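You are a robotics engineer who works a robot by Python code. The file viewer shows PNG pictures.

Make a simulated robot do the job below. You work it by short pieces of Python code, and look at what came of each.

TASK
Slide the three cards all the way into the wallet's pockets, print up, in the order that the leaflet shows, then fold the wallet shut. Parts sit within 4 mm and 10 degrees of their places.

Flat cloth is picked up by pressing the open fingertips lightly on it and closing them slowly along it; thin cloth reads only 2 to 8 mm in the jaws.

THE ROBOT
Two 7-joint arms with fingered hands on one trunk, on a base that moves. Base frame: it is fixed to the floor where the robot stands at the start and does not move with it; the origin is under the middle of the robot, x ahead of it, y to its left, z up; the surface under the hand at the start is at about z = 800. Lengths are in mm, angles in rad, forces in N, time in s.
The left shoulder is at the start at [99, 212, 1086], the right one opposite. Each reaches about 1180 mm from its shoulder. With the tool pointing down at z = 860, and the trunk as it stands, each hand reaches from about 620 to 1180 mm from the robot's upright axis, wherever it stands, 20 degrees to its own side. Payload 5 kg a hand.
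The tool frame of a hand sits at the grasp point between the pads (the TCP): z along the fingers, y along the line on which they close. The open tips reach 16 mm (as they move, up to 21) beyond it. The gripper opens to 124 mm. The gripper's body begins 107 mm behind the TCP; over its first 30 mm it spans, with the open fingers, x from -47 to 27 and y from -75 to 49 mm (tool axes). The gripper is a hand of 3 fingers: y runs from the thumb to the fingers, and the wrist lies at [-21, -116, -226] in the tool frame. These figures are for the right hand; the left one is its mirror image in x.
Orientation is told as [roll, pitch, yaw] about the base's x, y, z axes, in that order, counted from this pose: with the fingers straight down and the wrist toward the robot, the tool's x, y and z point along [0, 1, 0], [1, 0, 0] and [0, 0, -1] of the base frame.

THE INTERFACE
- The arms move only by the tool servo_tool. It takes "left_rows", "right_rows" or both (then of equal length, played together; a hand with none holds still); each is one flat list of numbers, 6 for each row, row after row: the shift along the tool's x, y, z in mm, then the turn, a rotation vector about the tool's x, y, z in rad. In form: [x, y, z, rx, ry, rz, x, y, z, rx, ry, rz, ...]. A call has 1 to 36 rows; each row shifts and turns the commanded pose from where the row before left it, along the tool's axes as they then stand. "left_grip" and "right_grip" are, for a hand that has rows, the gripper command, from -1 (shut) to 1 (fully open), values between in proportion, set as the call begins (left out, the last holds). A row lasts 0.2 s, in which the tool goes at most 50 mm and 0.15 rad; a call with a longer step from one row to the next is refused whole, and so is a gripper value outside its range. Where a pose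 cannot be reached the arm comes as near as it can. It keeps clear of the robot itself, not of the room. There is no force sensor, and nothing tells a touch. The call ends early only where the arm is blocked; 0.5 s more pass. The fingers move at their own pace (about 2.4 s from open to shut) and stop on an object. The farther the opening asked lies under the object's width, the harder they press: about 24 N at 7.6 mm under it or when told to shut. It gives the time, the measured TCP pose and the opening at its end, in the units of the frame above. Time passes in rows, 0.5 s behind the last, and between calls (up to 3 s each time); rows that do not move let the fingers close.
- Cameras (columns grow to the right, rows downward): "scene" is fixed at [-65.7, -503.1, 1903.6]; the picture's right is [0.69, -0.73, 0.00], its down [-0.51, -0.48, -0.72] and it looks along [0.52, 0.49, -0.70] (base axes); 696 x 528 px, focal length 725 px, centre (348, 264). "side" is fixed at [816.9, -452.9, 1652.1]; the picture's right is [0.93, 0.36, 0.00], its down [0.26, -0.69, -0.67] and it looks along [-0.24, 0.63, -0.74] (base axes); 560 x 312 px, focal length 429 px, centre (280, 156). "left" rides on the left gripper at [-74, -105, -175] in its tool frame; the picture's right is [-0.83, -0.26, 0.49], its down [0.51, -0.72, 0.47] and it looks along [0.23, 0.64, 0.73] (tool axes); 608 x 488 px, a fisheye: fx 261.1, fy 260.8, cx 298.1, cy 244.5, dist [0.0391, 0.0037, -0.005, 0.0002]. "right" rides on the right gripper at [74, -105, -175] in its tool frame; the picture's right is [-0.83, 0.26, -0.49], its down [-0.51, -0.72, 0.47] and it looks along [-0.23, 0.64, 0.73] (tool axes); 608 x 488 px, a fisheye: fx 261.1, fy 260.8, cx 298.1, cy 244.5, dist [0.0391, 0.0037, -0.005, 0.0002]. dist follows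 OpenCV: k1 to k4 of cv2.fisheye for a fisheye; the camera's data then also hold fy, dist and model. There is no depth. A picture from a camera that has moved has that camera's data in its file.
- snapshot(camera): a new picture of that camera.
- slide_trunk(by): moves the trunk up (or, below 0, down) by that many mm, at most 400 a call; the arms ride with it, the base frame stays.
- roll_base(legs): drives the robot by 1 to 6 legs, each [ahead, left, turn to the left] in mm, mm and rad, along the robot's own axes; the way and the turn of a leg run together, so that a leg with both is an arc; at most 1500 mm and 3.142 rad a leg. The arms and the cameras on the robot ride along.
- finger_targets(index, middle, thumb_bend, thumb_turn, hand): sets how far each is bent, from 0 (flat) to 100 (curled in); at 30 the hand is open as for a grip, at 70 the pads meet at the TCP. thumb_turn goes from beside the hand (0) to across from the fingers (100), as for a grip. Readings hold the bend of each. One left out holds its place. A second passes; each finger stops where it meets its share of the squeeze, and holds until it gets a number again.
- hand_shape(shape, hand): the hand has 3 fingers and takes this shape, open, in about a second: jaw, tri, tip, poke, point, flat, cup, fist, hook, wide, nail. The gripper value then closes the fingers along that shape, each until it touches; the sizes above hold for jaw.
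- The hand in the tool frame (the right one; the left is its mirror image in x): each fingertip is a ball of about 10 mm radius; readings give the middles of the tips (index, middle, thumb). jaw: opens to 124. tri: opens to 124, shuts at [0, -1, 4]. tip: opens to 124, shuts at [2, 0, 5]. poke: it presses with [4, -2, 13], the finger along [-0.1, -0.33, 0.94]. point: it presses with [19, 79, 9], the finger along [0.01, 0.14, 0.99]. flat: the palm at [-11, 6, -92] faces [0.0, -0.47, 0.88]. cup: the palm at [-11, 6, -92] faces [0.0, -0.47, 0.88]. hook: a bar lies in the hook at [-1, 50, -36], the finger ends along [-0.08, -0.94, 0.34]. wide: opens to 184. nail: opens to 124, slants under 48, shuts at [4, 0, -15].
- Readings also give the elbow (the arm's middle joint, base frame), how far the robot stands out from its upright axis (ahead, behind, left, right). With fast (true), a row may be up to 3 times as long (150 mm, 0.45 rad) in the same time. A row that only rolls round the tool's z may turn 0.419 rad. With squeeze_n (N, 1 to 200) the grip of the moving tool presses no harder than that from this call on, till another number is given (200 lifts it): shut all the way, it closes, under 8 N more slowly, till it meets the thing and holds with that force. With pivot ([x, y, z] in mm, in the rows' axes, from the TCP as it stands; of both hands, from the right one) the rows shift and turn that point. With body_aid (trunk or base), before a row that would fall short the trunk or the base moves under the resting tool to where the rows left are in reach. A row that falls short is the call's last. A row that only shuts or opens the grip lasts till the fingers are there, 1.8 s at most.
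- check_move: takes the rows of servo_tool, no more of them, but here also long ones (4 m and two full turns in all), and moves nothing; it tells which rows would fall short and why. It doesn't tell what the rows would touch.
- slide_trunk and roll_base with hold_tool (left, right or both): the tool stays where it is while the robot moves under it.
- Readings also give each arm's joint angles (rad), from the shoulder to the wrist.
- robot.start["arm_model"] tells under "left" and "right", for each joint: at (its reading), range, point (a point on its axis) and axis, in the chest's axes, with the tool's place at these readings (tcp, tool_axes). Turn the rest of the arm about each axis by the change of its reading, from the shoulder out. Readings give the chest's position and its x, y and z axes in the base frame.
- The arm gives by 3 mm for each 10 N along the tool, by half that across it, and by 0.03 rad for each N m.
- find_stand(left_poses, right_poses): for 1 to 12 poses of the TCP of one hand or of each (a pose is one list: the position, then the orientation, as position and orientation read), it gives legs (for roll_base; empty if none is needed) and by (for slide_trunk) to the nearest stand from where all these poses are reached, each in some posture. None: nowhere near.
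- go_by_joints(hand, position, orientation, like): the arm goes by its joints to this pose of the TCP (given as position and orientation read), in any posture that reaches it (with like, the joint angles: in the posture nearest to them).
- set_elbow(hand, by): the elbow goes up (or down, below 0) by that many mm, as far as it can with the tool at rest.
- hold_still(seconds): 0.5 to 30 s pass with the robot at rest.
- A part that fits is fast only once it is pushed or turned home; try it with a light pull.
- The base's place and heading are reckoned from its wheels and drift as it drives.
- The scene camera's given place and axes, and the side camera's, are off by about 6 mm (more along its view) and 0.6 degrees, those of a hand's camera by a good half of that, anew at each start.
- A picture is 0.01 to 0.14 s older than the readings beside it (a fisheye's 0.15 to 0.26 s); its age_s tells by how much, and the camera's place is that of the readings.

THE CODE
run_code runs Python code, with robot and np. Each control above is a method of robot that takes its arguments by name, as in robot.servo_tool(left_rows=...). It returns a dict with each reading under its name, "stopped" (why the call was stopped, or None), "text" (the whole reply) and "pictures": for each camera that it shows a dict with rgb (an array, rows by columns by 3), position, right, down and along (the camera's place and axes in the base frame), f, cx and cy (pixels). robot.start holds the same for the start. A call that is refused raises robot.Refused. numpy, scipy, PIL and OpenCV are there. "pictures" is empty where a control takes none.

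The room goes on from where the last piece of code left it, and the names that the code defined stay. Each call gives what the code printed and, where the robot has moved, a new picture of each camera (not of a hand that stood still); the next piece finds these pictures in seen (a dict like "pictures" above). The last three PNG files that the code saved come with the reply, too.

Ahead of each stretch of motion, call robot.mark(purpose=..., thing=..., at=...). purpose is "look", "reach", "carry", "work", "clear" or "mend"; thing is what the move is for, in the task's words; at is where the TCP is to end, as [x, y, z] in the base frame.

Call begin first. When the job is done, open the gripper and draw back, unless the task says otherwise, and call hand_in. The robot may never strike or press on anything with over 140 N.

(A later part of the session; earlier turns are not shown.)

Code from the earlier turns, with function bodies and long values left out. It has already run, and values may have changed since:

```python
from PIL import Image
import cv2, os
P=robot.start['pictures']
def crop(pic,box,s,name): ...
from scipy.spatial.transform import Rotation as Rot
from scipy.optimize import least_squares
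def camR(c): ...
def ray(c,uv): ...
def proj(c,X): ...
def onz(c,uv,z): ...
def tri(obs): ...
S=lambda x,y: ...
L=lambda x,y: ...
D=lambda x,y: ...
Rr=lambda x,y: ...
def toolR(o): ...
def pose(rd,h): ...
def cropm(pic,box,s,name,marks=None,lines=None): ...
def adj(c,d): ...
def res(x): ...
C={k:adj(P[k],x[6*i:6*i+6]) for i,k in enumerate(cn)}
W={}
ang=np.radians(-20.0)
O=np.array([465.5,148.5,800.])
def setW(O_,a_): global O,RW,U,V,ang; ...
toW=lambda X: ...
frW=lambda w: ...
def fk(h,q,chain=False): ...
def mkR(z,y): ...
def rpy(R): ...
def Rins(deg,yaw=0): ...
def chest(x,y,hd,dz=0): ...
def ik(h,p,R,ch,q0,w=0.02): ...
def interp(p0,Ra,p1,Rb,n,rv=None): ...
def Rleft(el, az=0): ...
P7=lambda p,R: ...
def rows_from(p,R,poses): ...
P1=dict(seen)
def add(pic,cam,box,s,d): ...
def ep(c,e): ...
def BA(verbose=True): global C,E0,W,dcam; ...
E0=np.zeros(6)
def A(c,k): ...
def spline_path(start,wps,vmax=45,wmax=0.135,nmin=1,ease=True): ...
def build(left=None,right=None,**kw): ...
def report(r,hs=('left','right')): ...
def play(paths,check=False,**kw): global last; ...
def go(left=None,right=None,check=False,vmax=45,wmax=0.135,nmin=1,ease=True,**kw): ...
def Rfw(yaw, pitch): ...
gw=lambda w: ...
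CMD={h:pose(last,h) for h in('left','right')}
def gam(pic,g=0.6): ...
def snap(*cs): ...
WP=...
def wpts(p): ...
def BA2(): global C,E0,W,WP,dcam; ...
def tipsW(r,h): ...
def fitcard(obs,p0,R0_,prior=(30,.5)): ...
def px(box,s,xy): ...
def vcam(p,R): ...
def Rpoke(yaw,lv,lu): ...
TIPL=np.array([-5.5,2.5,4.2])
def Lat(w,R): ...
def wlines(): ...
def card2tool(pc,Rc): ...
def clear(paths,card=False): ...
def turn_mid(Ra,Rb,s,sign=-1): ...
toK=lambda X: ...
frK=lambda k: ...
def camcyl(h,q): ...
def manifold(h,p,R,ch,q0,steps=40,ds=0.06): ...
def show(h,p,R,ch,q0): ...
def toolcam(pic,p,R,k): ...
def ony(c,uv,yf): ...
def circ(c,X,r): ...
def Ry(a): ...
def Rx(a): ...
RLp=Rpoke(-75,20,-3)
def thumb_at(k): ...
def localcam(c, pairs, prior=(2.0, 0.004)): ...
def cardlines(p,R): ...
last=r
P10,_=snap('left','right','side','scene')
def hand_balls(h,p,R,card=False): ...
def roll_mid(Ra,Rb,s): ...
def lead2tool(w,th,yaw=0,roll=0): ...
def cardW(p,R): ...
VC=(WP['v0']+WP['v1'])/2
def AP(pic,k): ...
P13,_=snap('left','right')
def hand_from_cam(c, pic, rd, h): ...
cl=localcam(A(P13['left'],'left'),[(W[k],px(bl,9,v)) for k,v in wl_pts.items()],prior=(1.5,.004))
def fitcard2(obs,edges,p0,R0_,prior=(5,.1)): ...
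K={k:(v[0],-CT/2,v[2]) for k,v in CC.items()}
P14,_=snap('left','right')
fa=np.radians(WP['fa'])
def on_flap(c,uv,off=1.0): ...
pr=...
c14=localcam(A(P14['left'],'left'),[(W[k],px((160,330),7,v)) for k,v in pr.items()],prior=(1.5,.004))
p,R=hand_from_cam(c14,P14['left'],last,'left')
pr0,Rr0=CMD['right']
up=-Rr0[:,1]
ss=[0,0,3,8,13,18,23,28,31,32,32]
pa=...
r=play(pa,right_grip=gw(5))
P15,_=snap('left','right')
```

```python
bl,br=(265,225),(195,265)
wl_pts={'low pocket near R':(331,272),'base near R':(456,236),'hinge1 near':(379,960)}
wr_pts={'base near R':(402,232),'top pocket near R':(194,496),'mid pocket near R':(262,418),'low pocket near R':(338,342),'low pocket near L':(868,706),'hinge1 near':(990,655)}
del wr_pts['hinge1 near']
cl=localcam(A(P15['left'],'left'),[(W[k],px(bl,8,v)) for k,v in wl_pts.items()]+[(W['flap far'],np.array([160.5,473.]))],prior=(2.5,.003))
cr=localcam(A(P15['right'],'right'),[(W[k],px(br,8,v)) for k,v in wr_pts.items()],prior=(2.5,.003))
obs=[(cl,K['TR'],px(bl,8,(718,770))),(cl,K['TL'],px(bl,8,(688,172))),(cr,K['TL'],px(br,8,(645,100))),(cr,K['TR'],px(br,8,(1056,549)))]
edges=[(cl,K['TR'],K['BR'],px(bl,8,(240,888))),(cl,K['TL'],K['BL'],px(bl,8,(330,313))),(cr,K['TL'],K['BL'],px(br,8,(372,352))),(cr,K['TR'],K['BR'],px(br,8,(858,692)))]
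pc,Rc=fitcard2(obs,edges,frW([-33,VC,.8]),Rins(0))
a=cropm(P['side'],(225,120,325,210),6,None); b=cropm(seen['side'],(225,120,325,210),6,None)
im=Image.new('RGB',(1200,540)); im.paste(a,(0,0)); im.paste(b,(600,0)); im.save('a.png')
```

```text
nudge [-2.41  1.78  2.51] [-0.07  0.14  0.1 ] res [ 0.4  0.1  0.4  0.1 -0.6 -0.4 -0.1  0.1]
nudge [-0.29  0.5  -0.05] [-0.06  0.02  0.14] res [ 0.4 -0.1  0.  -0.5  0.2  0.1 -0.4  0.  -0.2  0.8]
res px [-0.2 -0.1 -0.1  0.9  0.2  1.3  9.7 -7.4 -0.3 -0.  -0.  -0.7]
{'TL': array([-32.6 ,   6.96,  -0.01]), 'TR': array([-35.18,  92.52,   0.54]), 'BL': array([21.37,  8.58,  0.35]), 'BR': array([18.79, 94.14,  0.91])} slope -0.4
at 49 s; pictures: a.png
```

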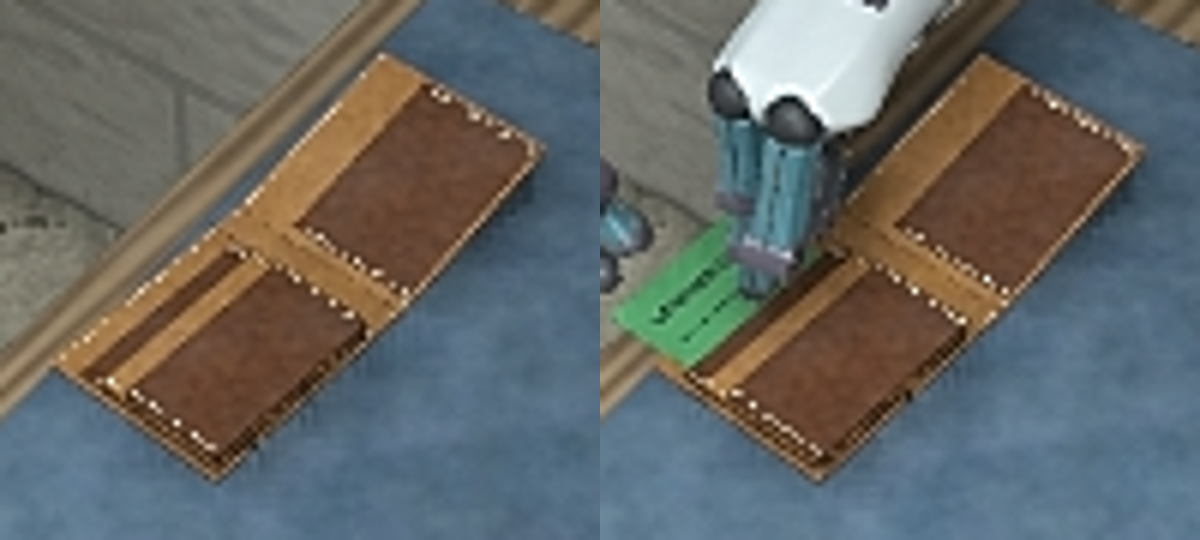

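```python
robot.mark(purpose='work',thing='the green card',at=[float(v) for v in frW([-8,VC,12])])
last=robot.hand_shape(shape='poke',hand='right'); print(last['right_fingertips'],last['right_bend'])
TIPR=np.array([4.7,3.2,4.7])
RRp=CMD['right'][1]; print(RW.T@RRp@np.array([-0.1,-0.33,0.94]))
def Rat(w,R=None):
    R=RRp if R is None else R; return (frW(w)-R@TIPR,R)
wl=[Lat([8,55,17],RLp),Lat([35,55,28],RLp),Lat([68,55,28],RLp),Lat([76,55,19.6],RLp)]
wr=[Rat([-50,VC+4,8.0])]
r=go(wl,wr,vmax=14)
print('right tip',toW(tipsW(r,'right')[0]),r['right_fingertips'])
P16,_=snap('left','right')
cropm(gam(P16['left']),(335,195,500,365),7,'a.png')
```

```text
[[3.6, 7.5, 5.7], [-12.5, -4.5, -51.3], [13.2, -2.4, -45.9]] [68.0, 90.0, 100.0, 95.0]
[ 0.92  0.35 -0.17]
left W [81.7  63.23 22.44] err [ 1.25  3.11 -0.  ] rot err [ 0.21 -0.24 -0.09] w 0.0 q [ 1.99  0.71 -1.39  1.2   2.36 -1.18 -1.28]
right W [-54.1   57.23  13.64] err [-0.62 -0.91  0.17] rot err [-0.35 -0.01 -0.04] w 0.1 q [ 2.17  0.19 -1.65  1.8  -2.04  1.45  1.68]
right tip [-50.28  53.24   9.76] [[5.1, 1.7, 4.1], [-12.6, -3.9, -57.5], [8.5, -4.6, -49.6]]
at 53 s; pictures: scene, right, left, side, a.png
```

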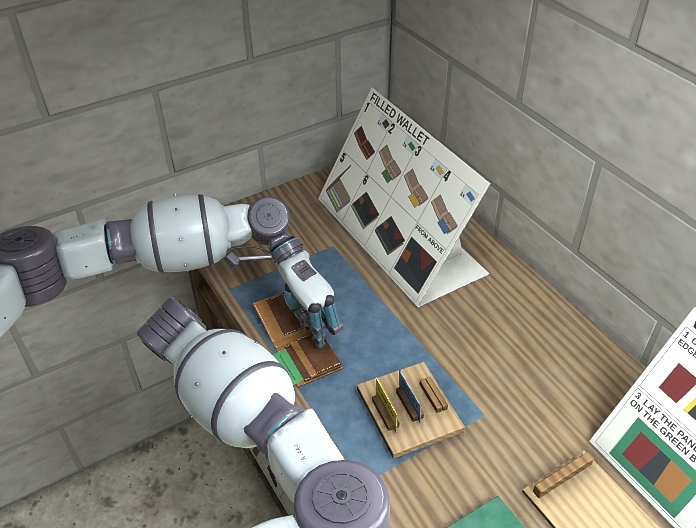

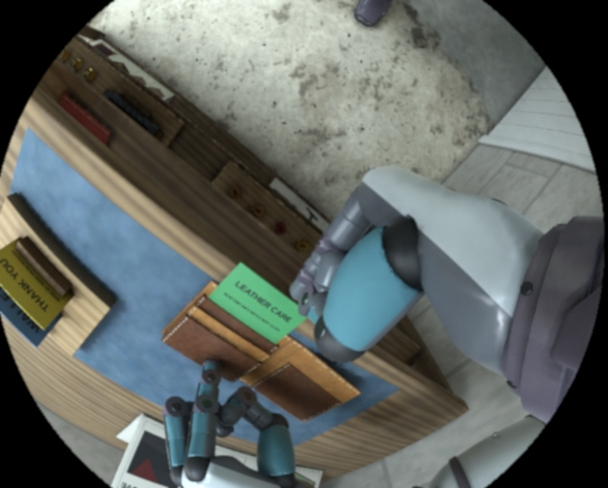

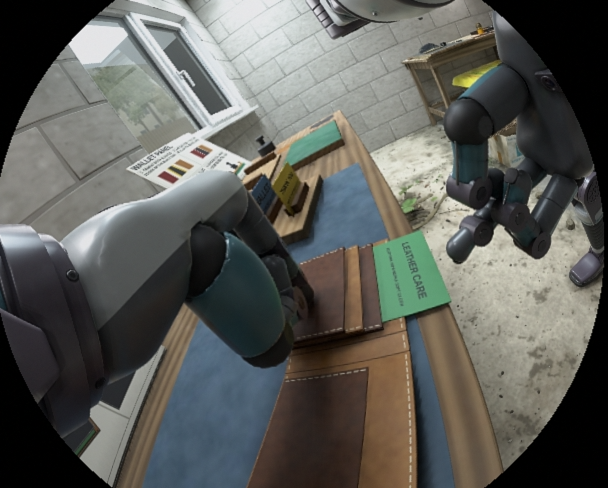

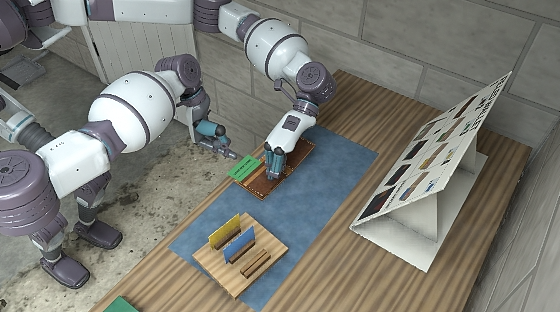

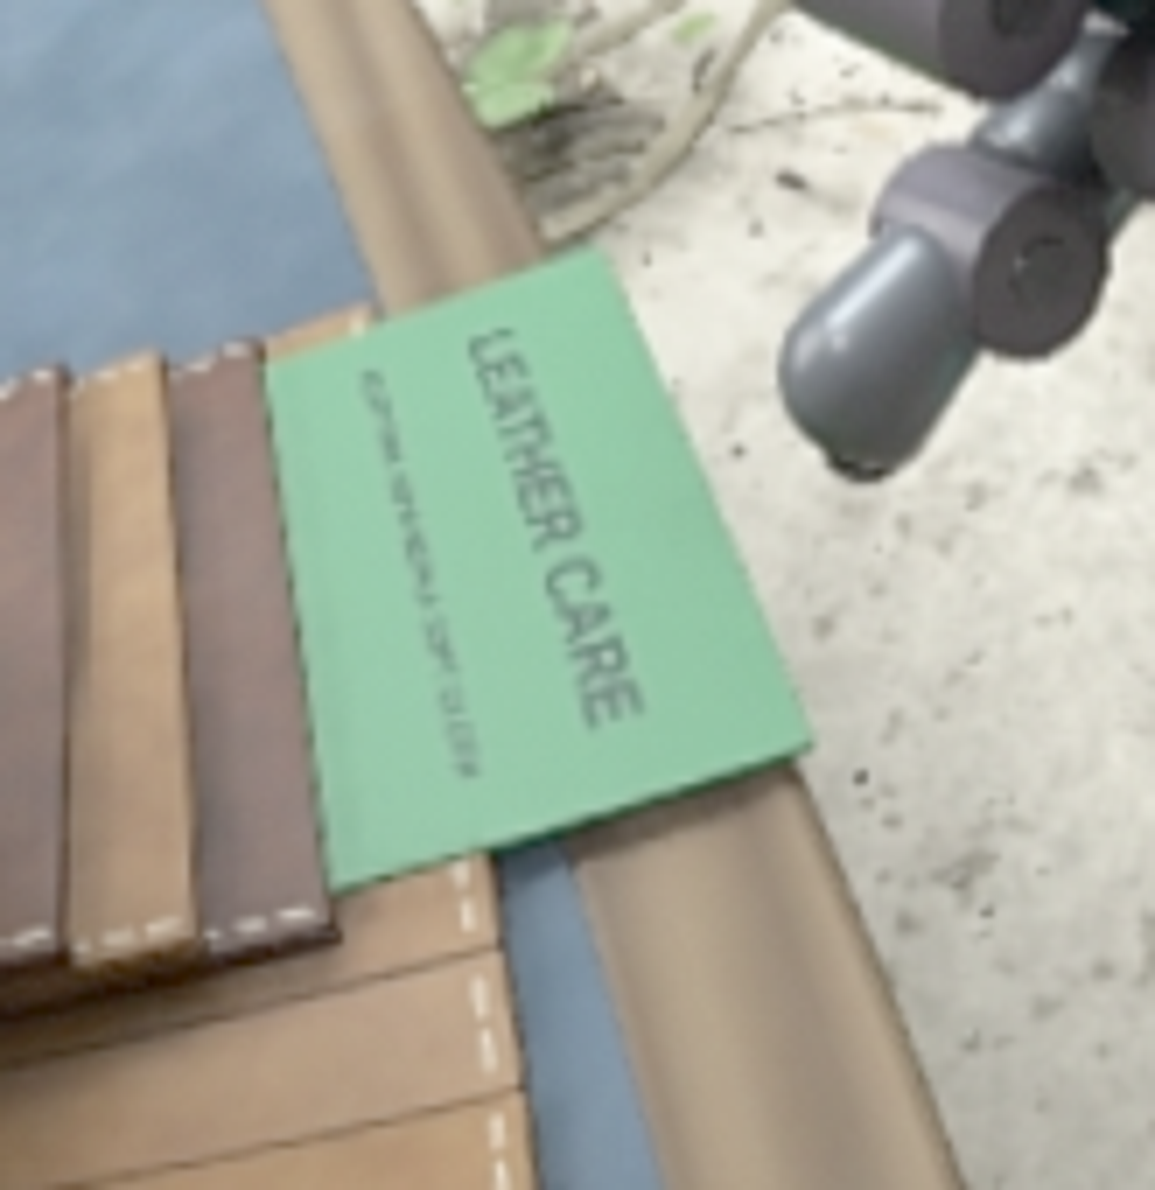

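```python
cropm(gam(P16['right'],.8),(155,250,335,410),7,'a.png')
TIPR=np.array([5.2,2.2,4.2])
```

```text
at 53 s; pictures: a.png
```

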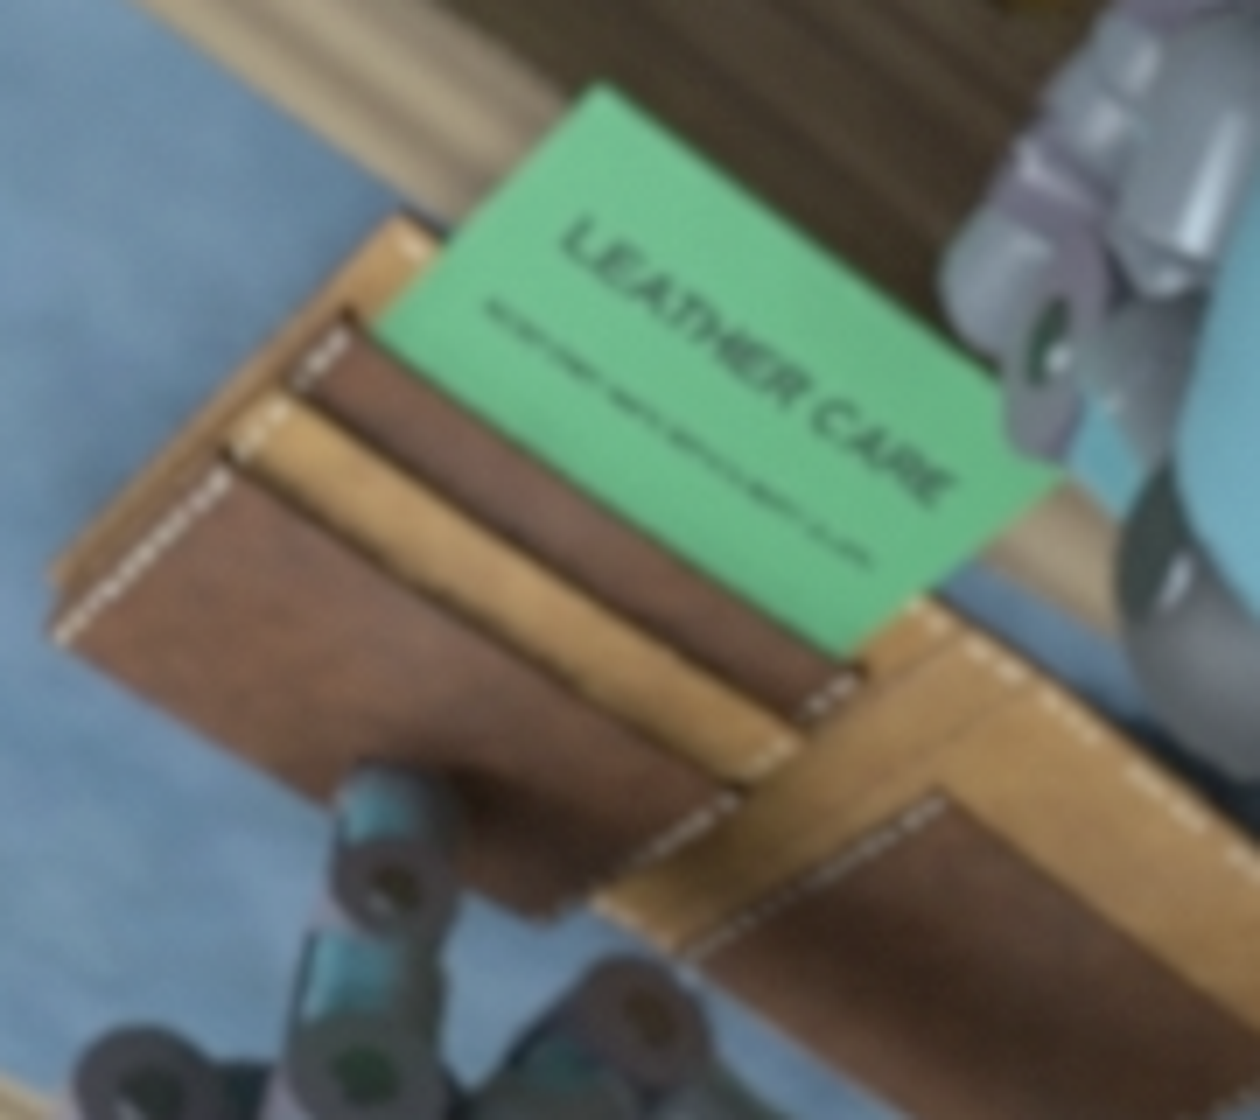

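```python
bl,br=(335,195),(155,250)
wl_pts={'top pocket near R':(64,364),'mid pocket near R':(158,350),'low pocket near R':(258,336),'top pocket near L':(58,946),'mid pocket near L':(194,937),'low pocket near L':(330,919),'sp L out':(341,940),'hinge1 near':(499,948),'hinge2 near':(519,1087),'base near R':(367,302)}
wr_pts={'base near R':(400,210),'base far R':(45,577),'top pocket far R':(46,636),'top pocket near R':(226,464),'mid pocket near R':(281,391),'low pocket near R':(346,318),'top pocket near L':(743,794),'mid pocket near L':(806,738),'low pocket near L':(865,677),'top pocket far L':(538,925),'flap pocket':(945,790)}
cl=localcam(A(P16['left'],'left'),[(W[k],px(bl,7,v)) for k,v in wl_pts.items()],prior=(2.5,.003))
cr=localcam(A(P16['right'],'right'),[(W[k],px(br,7,v)) for k,v in wr_pts.items()],prior=(2.5,.003))
obs=[(cl,K['TR'],px(bl,7,(815,742))),(cl,K['TL'],px(bl,7,(600,243))),(cr,K['TL'],px(br,7,(602,78)))]
edges=[(cl,K['TR'],K['BR'],px(bl,7,(333,886))),(cl,K['TL'],K['BL'],px(bl,7,(268,360))),(cr,K['TL'],K['BL'],px(br,7,(374,326))),(cr,K['TR'],K['BR'],px(br,7,(845,661))),(cr,K['TR'],K['BR'],px(br,7,(1060,485))),(cr,K['TR'],K['TL'],px(br,7,(900,305)))]
pc,Rc=fitcard2(obs,edges,frW([-33,VC,.8]),Rins(0))
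p,R=hand_from_cam(cr,P16['right'],last,'right'); print('right tip by picture',toW(p+R@TIPR),'cmd',toW(CMD['right'][0]+CMD['right'][1]@TIPR))
Xr=p+R@TIPR
p,R=hand_from_cam(cl,P16['left'],last,'left'); print('left tip by picture',toW(p+R@TIPL),'cmd',toW(CMD['left'][0]+CMD['left'][1]@TIPL))
a=cropm(gam(P16['left']),(435,220,495,280),11,None,lines=[circ(cl,Xr,10)]); b=cropm(gam(P16['right']),(275,260,335,320),11,None,lines=[circ(cr,Xr,10)])
im=Image.new('RGB',(1320,660)); im.paste(a,(0,0)); im.paste(b,(660,0)); im.save('a.png')
```

```text
nudge [-1.09  1.75  1.05] [0.57 0.57 0.7 ] res [ 0.2 -0.5  0.3 -0.1 -0.3  0.1  0.8 -0.4  0.  -0.5 -0.5  0.4 -0.4  0.2 -0.2  0.1  0.   0.4  0.5 -0.1]
nudge [-2.78  1.69 -0.82] [0.   0.05 0.82] res [ 0.4  0.7 -0.2 -0.5 -0.1 -0.4 -0.3 -0.7  0.3 -0.1 -0.2  0.2  0.8  0.3  0.   0.1 -0.   0.3  0.3  0.3 -1.1 -0.6]
res px [ 0.3 -0.1  0.2  0.3  0.2  0.9 -0.2  0.   0.1 -0.3 -0.5  0.7]
{'TL': array([-32.15,   5.78,  -2.07]), 'TR': array([-35.05,  91.33,  -1.57]), 'BL': array([21.71,  7.58,  1.32]), 'BR': array([18.81, 93.13,  1.83])} slope -3.6
right tip by picture [-53.37  53.55   8.42] cmd [-49.8   54.07   9.07]
left tip by picture [73.67 57.62 21.05] cmd [76.  55.  19.6]
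at 53 s; pictures: a.png
```

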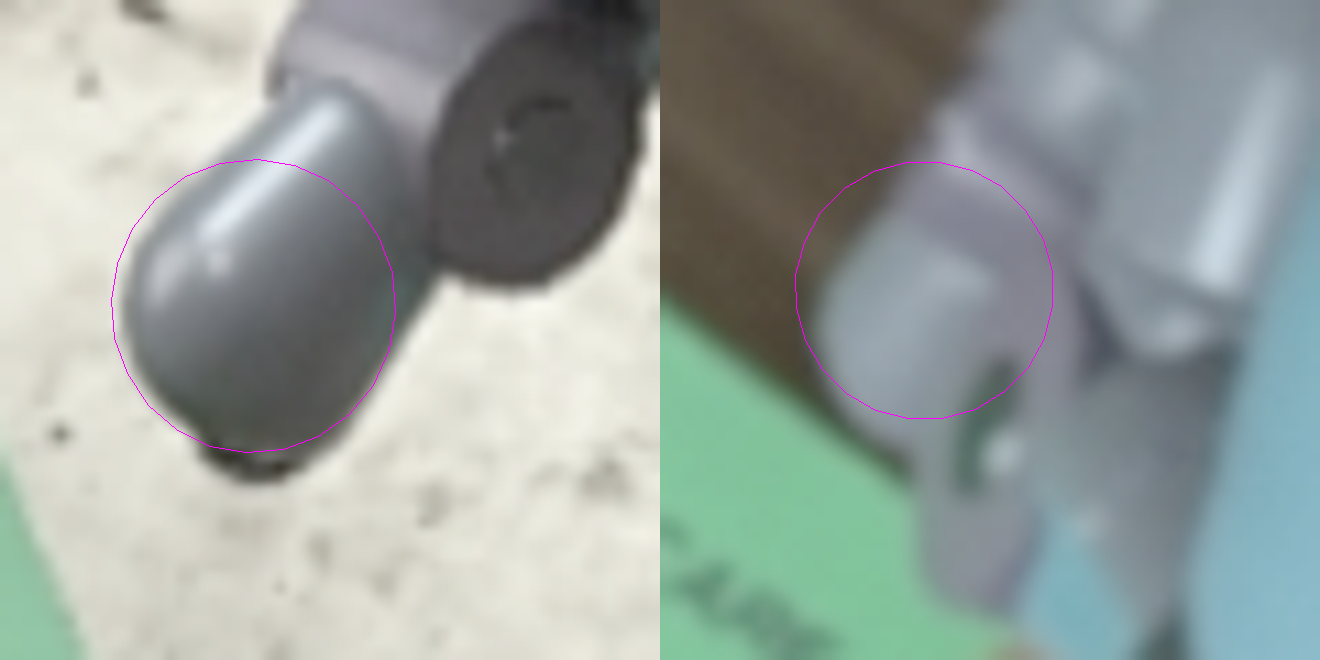

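```python
WK=[k for k in W if any(s in k for s in('pocket','hinge','flap','base','sp '))]
def wallet_fit(views,prior=(.9,.003)):
    """views: [(camera, {point:uv})]; moves the wallet model in the plane, returns nudged cameras"""
    c0=frW([47,50,0])
    def T(x,X): return Rot.from_euler('z',x[2]).as_matrix()@(X-c0)+c0+[x[0],x[1],0]
    def f(x):
        r=[]
        for i,(c,d) in enumerate(views):
            e=x[3+6*i:9+6*i]; c2=adj(c,e); r+=[e[:3]/prior[0],e[3:]/prior[1]]
            r+=[(proj(c2,T(x,W[k]))[0]-uv)/.4 for k,uv in d.items()]
        return np.concatenate(r)
    s=least_squares(f,np.zeros(3+6*len(views)),loss='soft_l1',x_scale='jac'); x=s.x
    print('wallet moved',np.r_[x[:2],0]@RW,np.degrees(x[2]).round(2),'rms',np.sqrt((s.fun**2).mean()).round(2))
    for k in WK: W[k]=T(x,W[k])
    setW(T(x,O),ang+x[2])
    return [adj(c,x[3+6*i:9+6*i]) for i,(c,d) in enumerate(views)]
PX=lambda b,s,d:{k:px(b,s,v) for k,v in d.items()}
cl,cr=wallet_fit([(A(P16['left'],'left'),PX(bl,7,wl_pts)),(A(P16['right'],'right'),PX(br,7,wr_pts))])
print('cmd right tip',toW(CMD['right'][0]+CMD['right'][1]@TIPR),'left',toW(CMD['left'][0]+CMD['left'][1]@TIPL))
pa={'right':[Rat([u,VC+1.5,z]) for u,z in [(-47,7.6),(-43,7.4),(-39,7.4),(-34,7.5),(-29,7.8),(-24,8.1),(-19,8.4),(-15,8.6),(-12,8.8)]]}
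robot.mark(purpose='work',thing='the green card',at=[float(v) for v in pa['right'][-1][0]])
r=play(pa); print('right tip',toW(tipsW(r,'right')[0]),r['right_fingertips'])
P17,_=snap('left','right')
cropm(gam(P17['left']),(335,205,475,365),7,'a.png'); cropm(gam(P17['right'],.8),(175,220,355,380),7,'b.png')
```

```text
wallet moved [3.22 0.53 0.  ] 1.15 rms 0.92
cmd right tip [-52.92  55.54   9.07] left [72.87 53.95 19.6 ]
right W [-16.77  56.8   13.24] err [-1.17  0.54  0.04] rot err [-0.35 -0.01 -0.04] w 0.1 q [ 2.16  0.21 -1.65  1.73 -2.03  1.41  1.59]
right tip [-13.03  52.73   9.36] [[5.1, 1.7, 4.1], [-12.6, -3.9, -57.5], [8.5, -4.6, -49.6]]
at 55 s; pictures: scene, right, side, a.png, b.png
```

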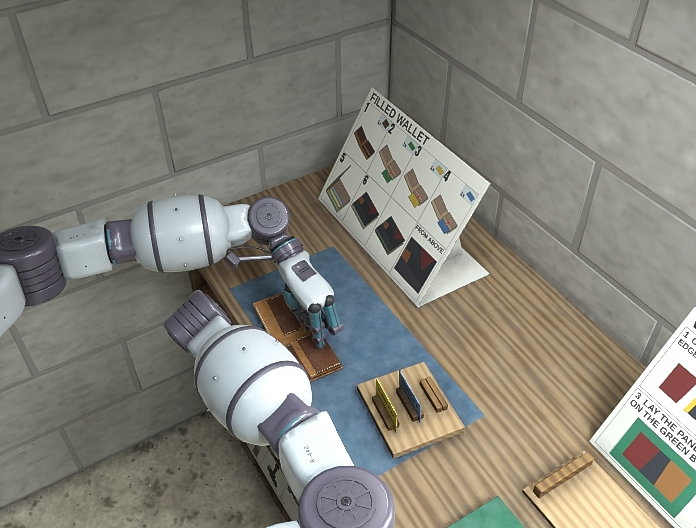

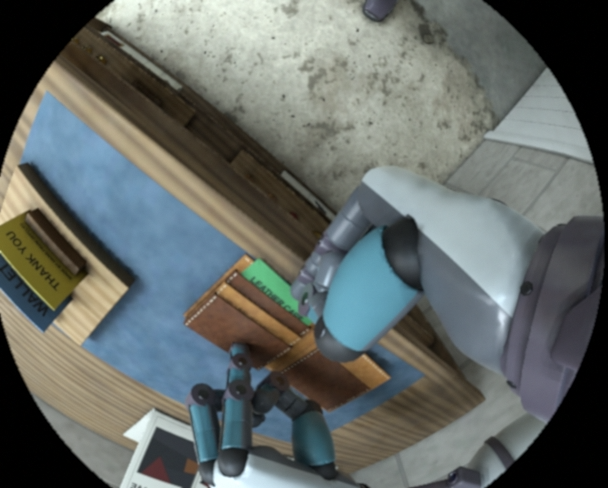

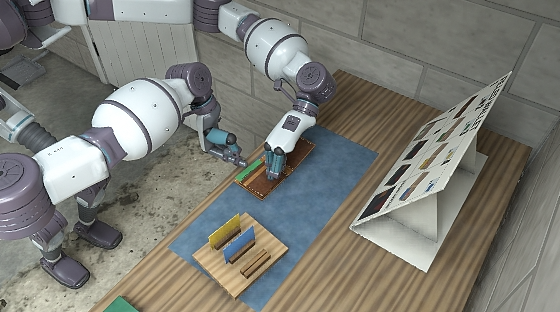

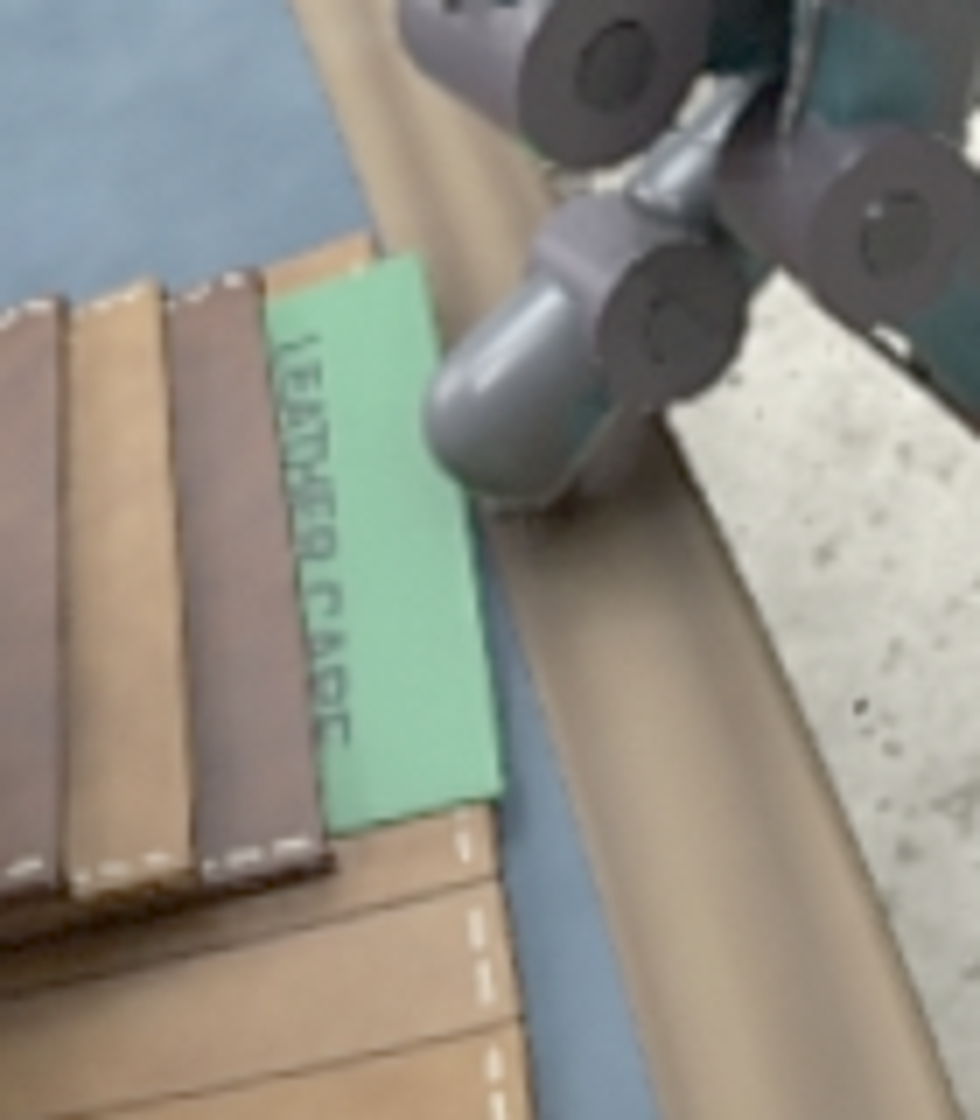

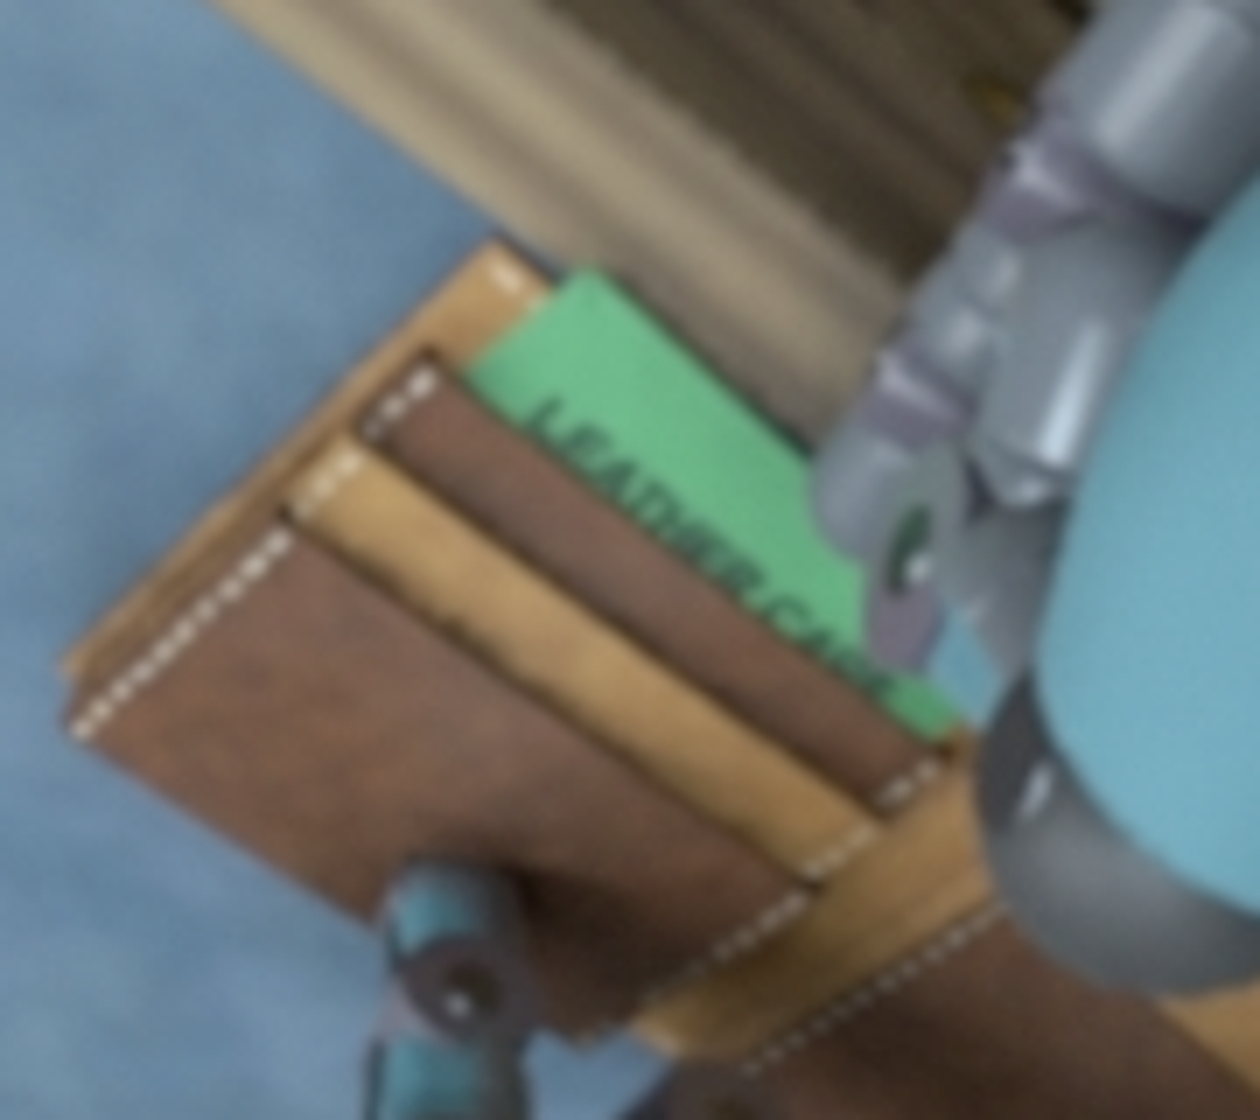

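```python
pa={'right':[Rat([u,v,z]) for u,v,z in [(-11.3,50.5,10.0),(-8.5,49,10.5),(-6,48.5,10.2),(-3.5,48.5,9.6),(-1.5,48.5,9.5)]]}
r=play(pa); print('right tip',toW(tipsW(r,'right')[0]),r['right_fingertips'])
P18,_=snap('left','right')
cropm(gam(P18['left']),(335,205,475,365),7,'a.png'); cropm(gam(P18['right'],.8),(175,220,355,380),7,'b.png')
```

```text
right W [-6.4  52.73 14.14] err [-1.3   0.09  0.24] rot err [-0.35 -0.01 -0.04] w 0.1 q [ 2.16  0.22 -1.65  1.72 -2.03  1.41  1.57]
right tip [-2.66 48.66 10.26] [[5.1, 1.7, 4.1], [-12.6, -3.9, -57.5], [8.5, -4.6, -49.6]]
at 57 s; pictures: scene, right, side, a.png, b.png
```

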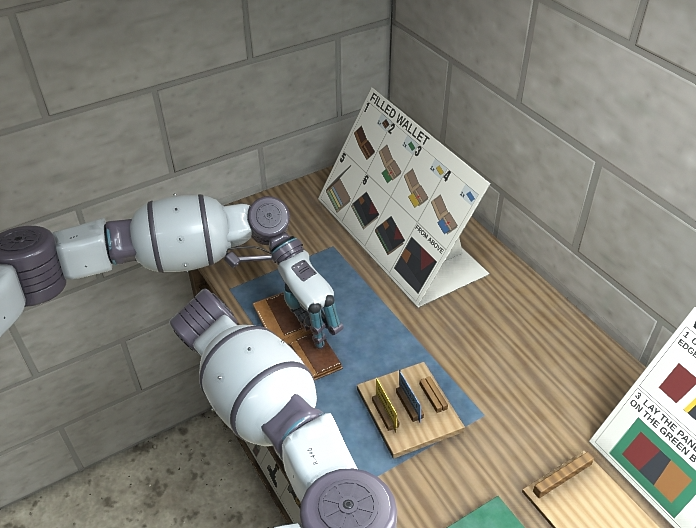

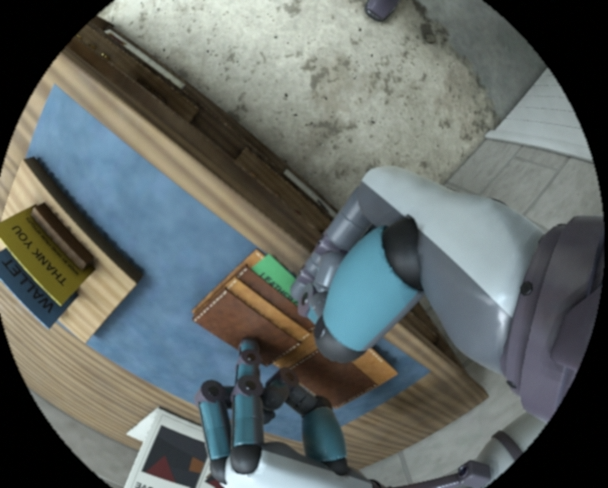

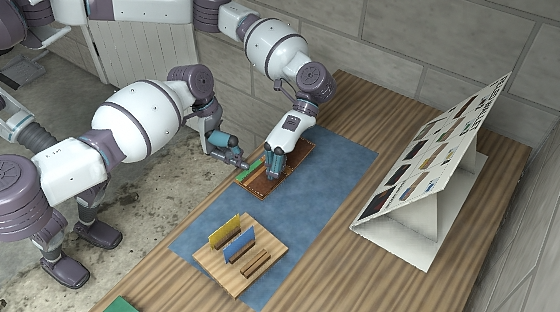

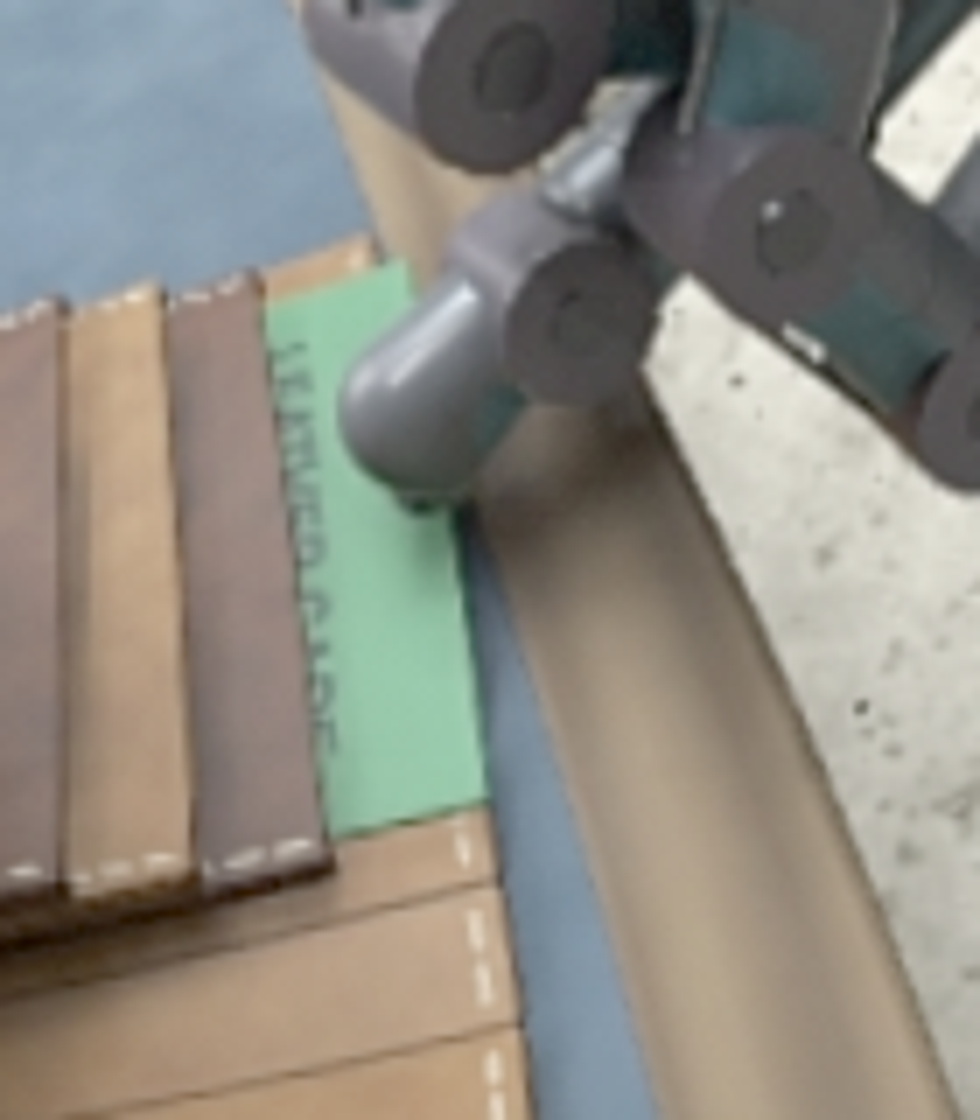

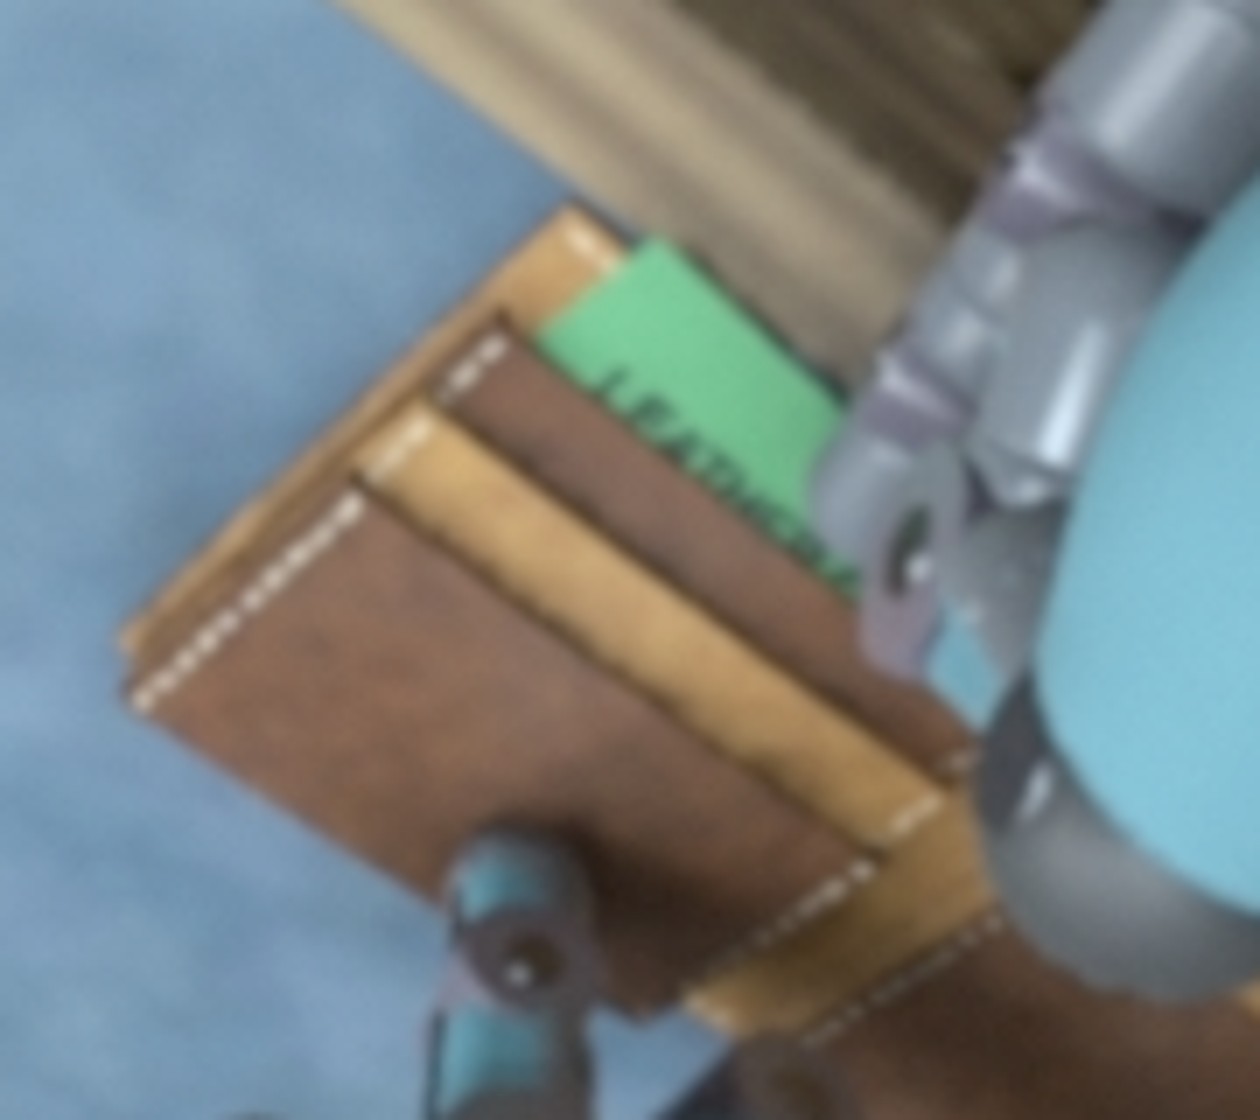

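```python
pa={'right':[Rat([u,v,z]) for u,v,z in [(-1.5,48.5,8.3),(-1.2,48.5,7.6),(1,48.5,7.6),(3.2,48.5,7.6),(5.2,48.5,7.6)]]}
r=play(pa); print('right tip',toW(tipsW(r,'right')[0]),r['right_fingertips'])
P19,_=snap('left','right')
cropm(gam(P19['left']),(335,205,475,365),7,'a.png'); cropm(gam(P19['right'],.8),(175,220,355,380),7,'b.png')
```

```text
right W [ 0.83 50.12 12.54] err [-0.77 -2.52  0.54] rot err [-0.41 -0.01 -0.03] w 0.1 q [ 2.16  0.22 -1.65  1.71 -2.03  1.4   1.56]
right tip [ 5.36 46.4  10.38] [[4.8, -0.2, 4.0], [-12.6, -3.9, -57.5], [8.6, -5.1, -50.1]]
at 58 s; pictures: scene, right, side, a.png, b.png
```

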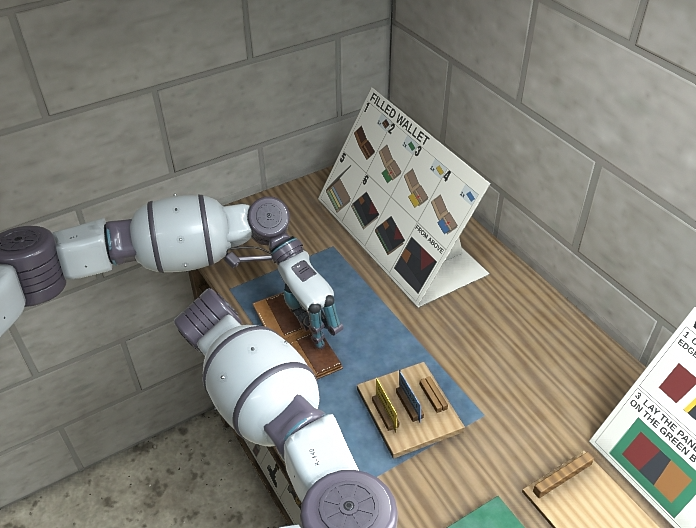

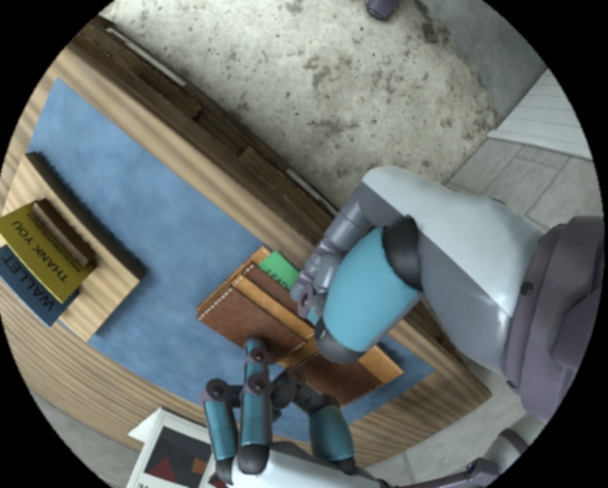

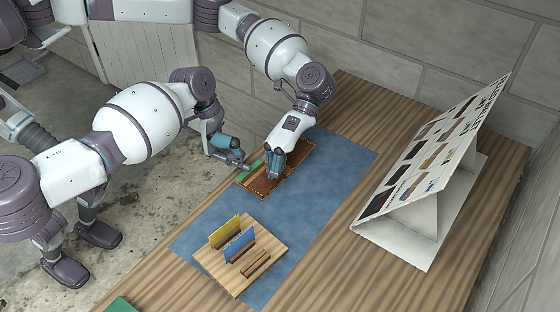

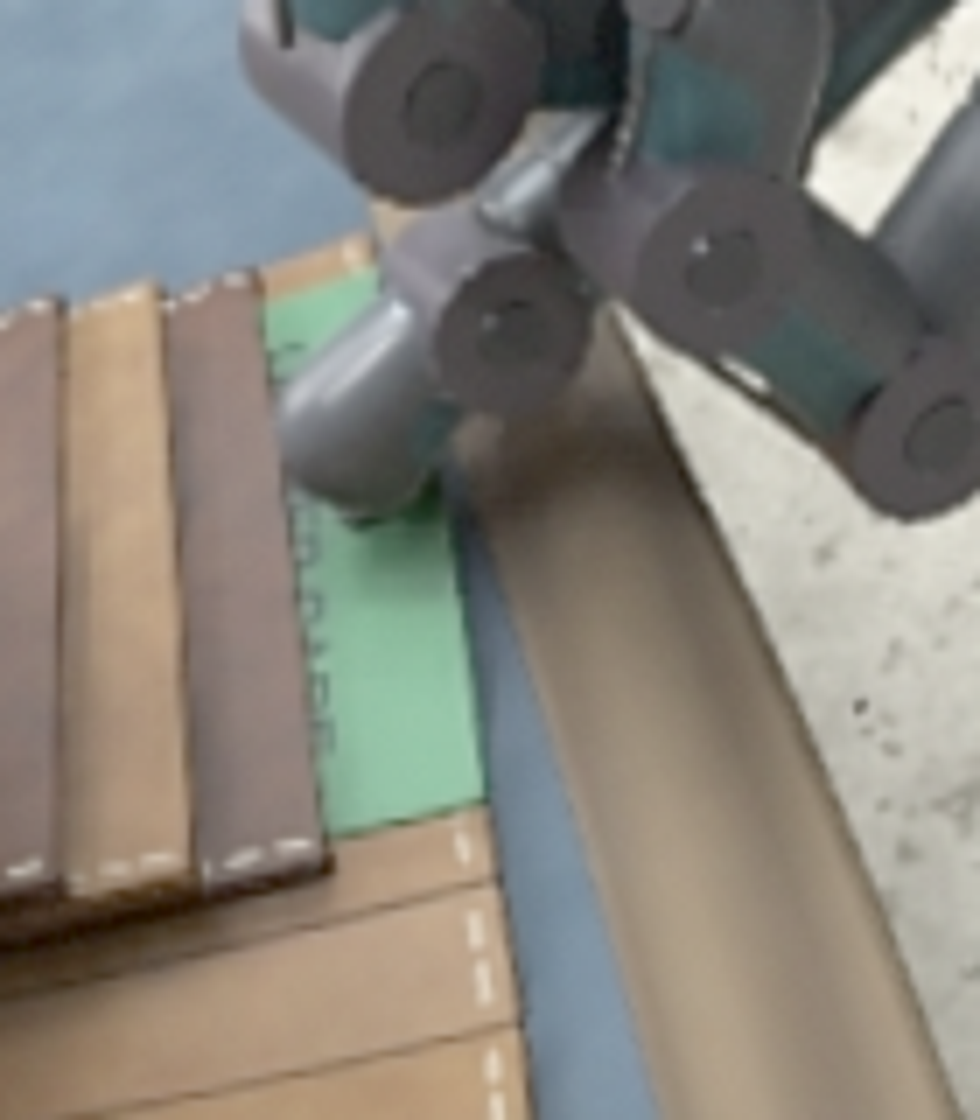

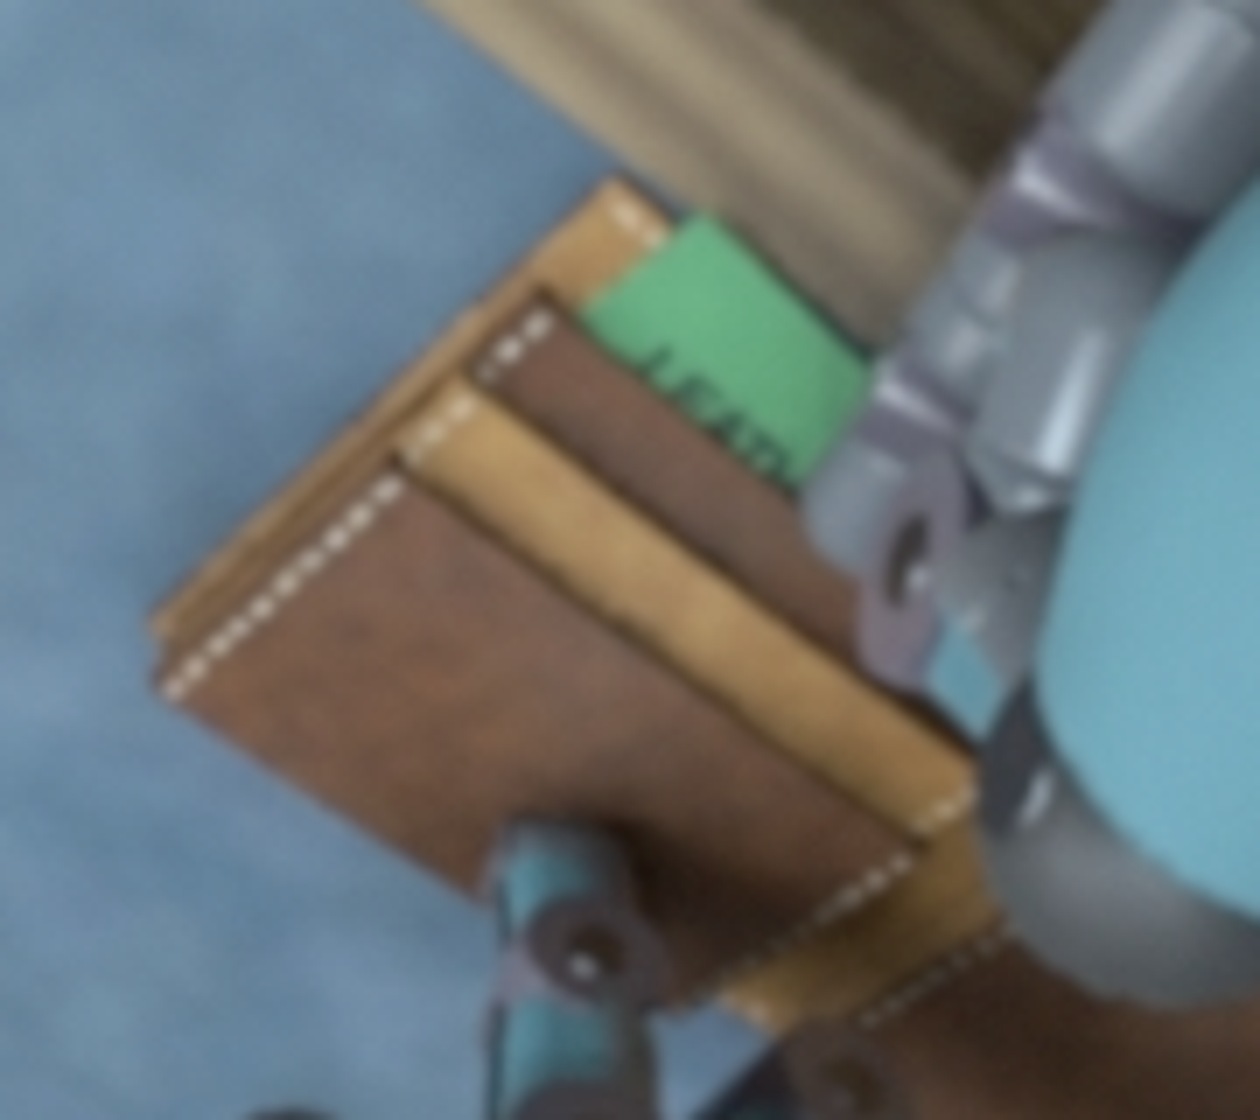

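```python
LTL,LTR,LBL,LBR=W['leaf TL'],W['leaf TR'],W['leaf BL'],W['leaf BR']
def rect(c,a0,a1,b0,b1,s=5):
    wd=np.linalg.norm(LBR-LBL); ht=np.linalg.norm(LTL-LBL)
    aa,bb=np.meshgrid(np.linspace(a0,a1,int((a1-a0)*wd*s)),np.linspace(b1,b0,int((b1-b0)*ht*s)))
    X=(LBL*(1-aa[...,None])+LBR*aa[...,None])*(1-bb[...,None])+(LTL*(1-aa[...,None])+LTR*aa[...,None])*bb[...,None]
    uv=proj(c,X.reshape(-1,3)).reshape(*aa.shape,2).astype(np.float32)-0.5
    return Image.fromarray(cv2.remap(c['rgb'],uv[...,0],uv[...,1],cv2.INTER_CUBIC))
sc=dict(C['scene']); 
ims=[rect(c,0,.75,0,.46,4.4) for c in (sc,AP(P1['left'],'left'))]
im=Image.new('RGB',(ims[0].width,2*ims[0].height)); [im.paste(m,(0,i*m.height)) for i,m in enumerate(ims)]; im.save('a.png')
l0=ep(AP(P['left'],'left'),E0)
rect(l0,0,1,0,.92,3.4).save('b.png')
rect(A(gam(P10['right']),'right'),0.25,1,0,.5,4.4).save('c.png')
```

```text
at 58 s; pictures: a.png, b.png, c.png
```

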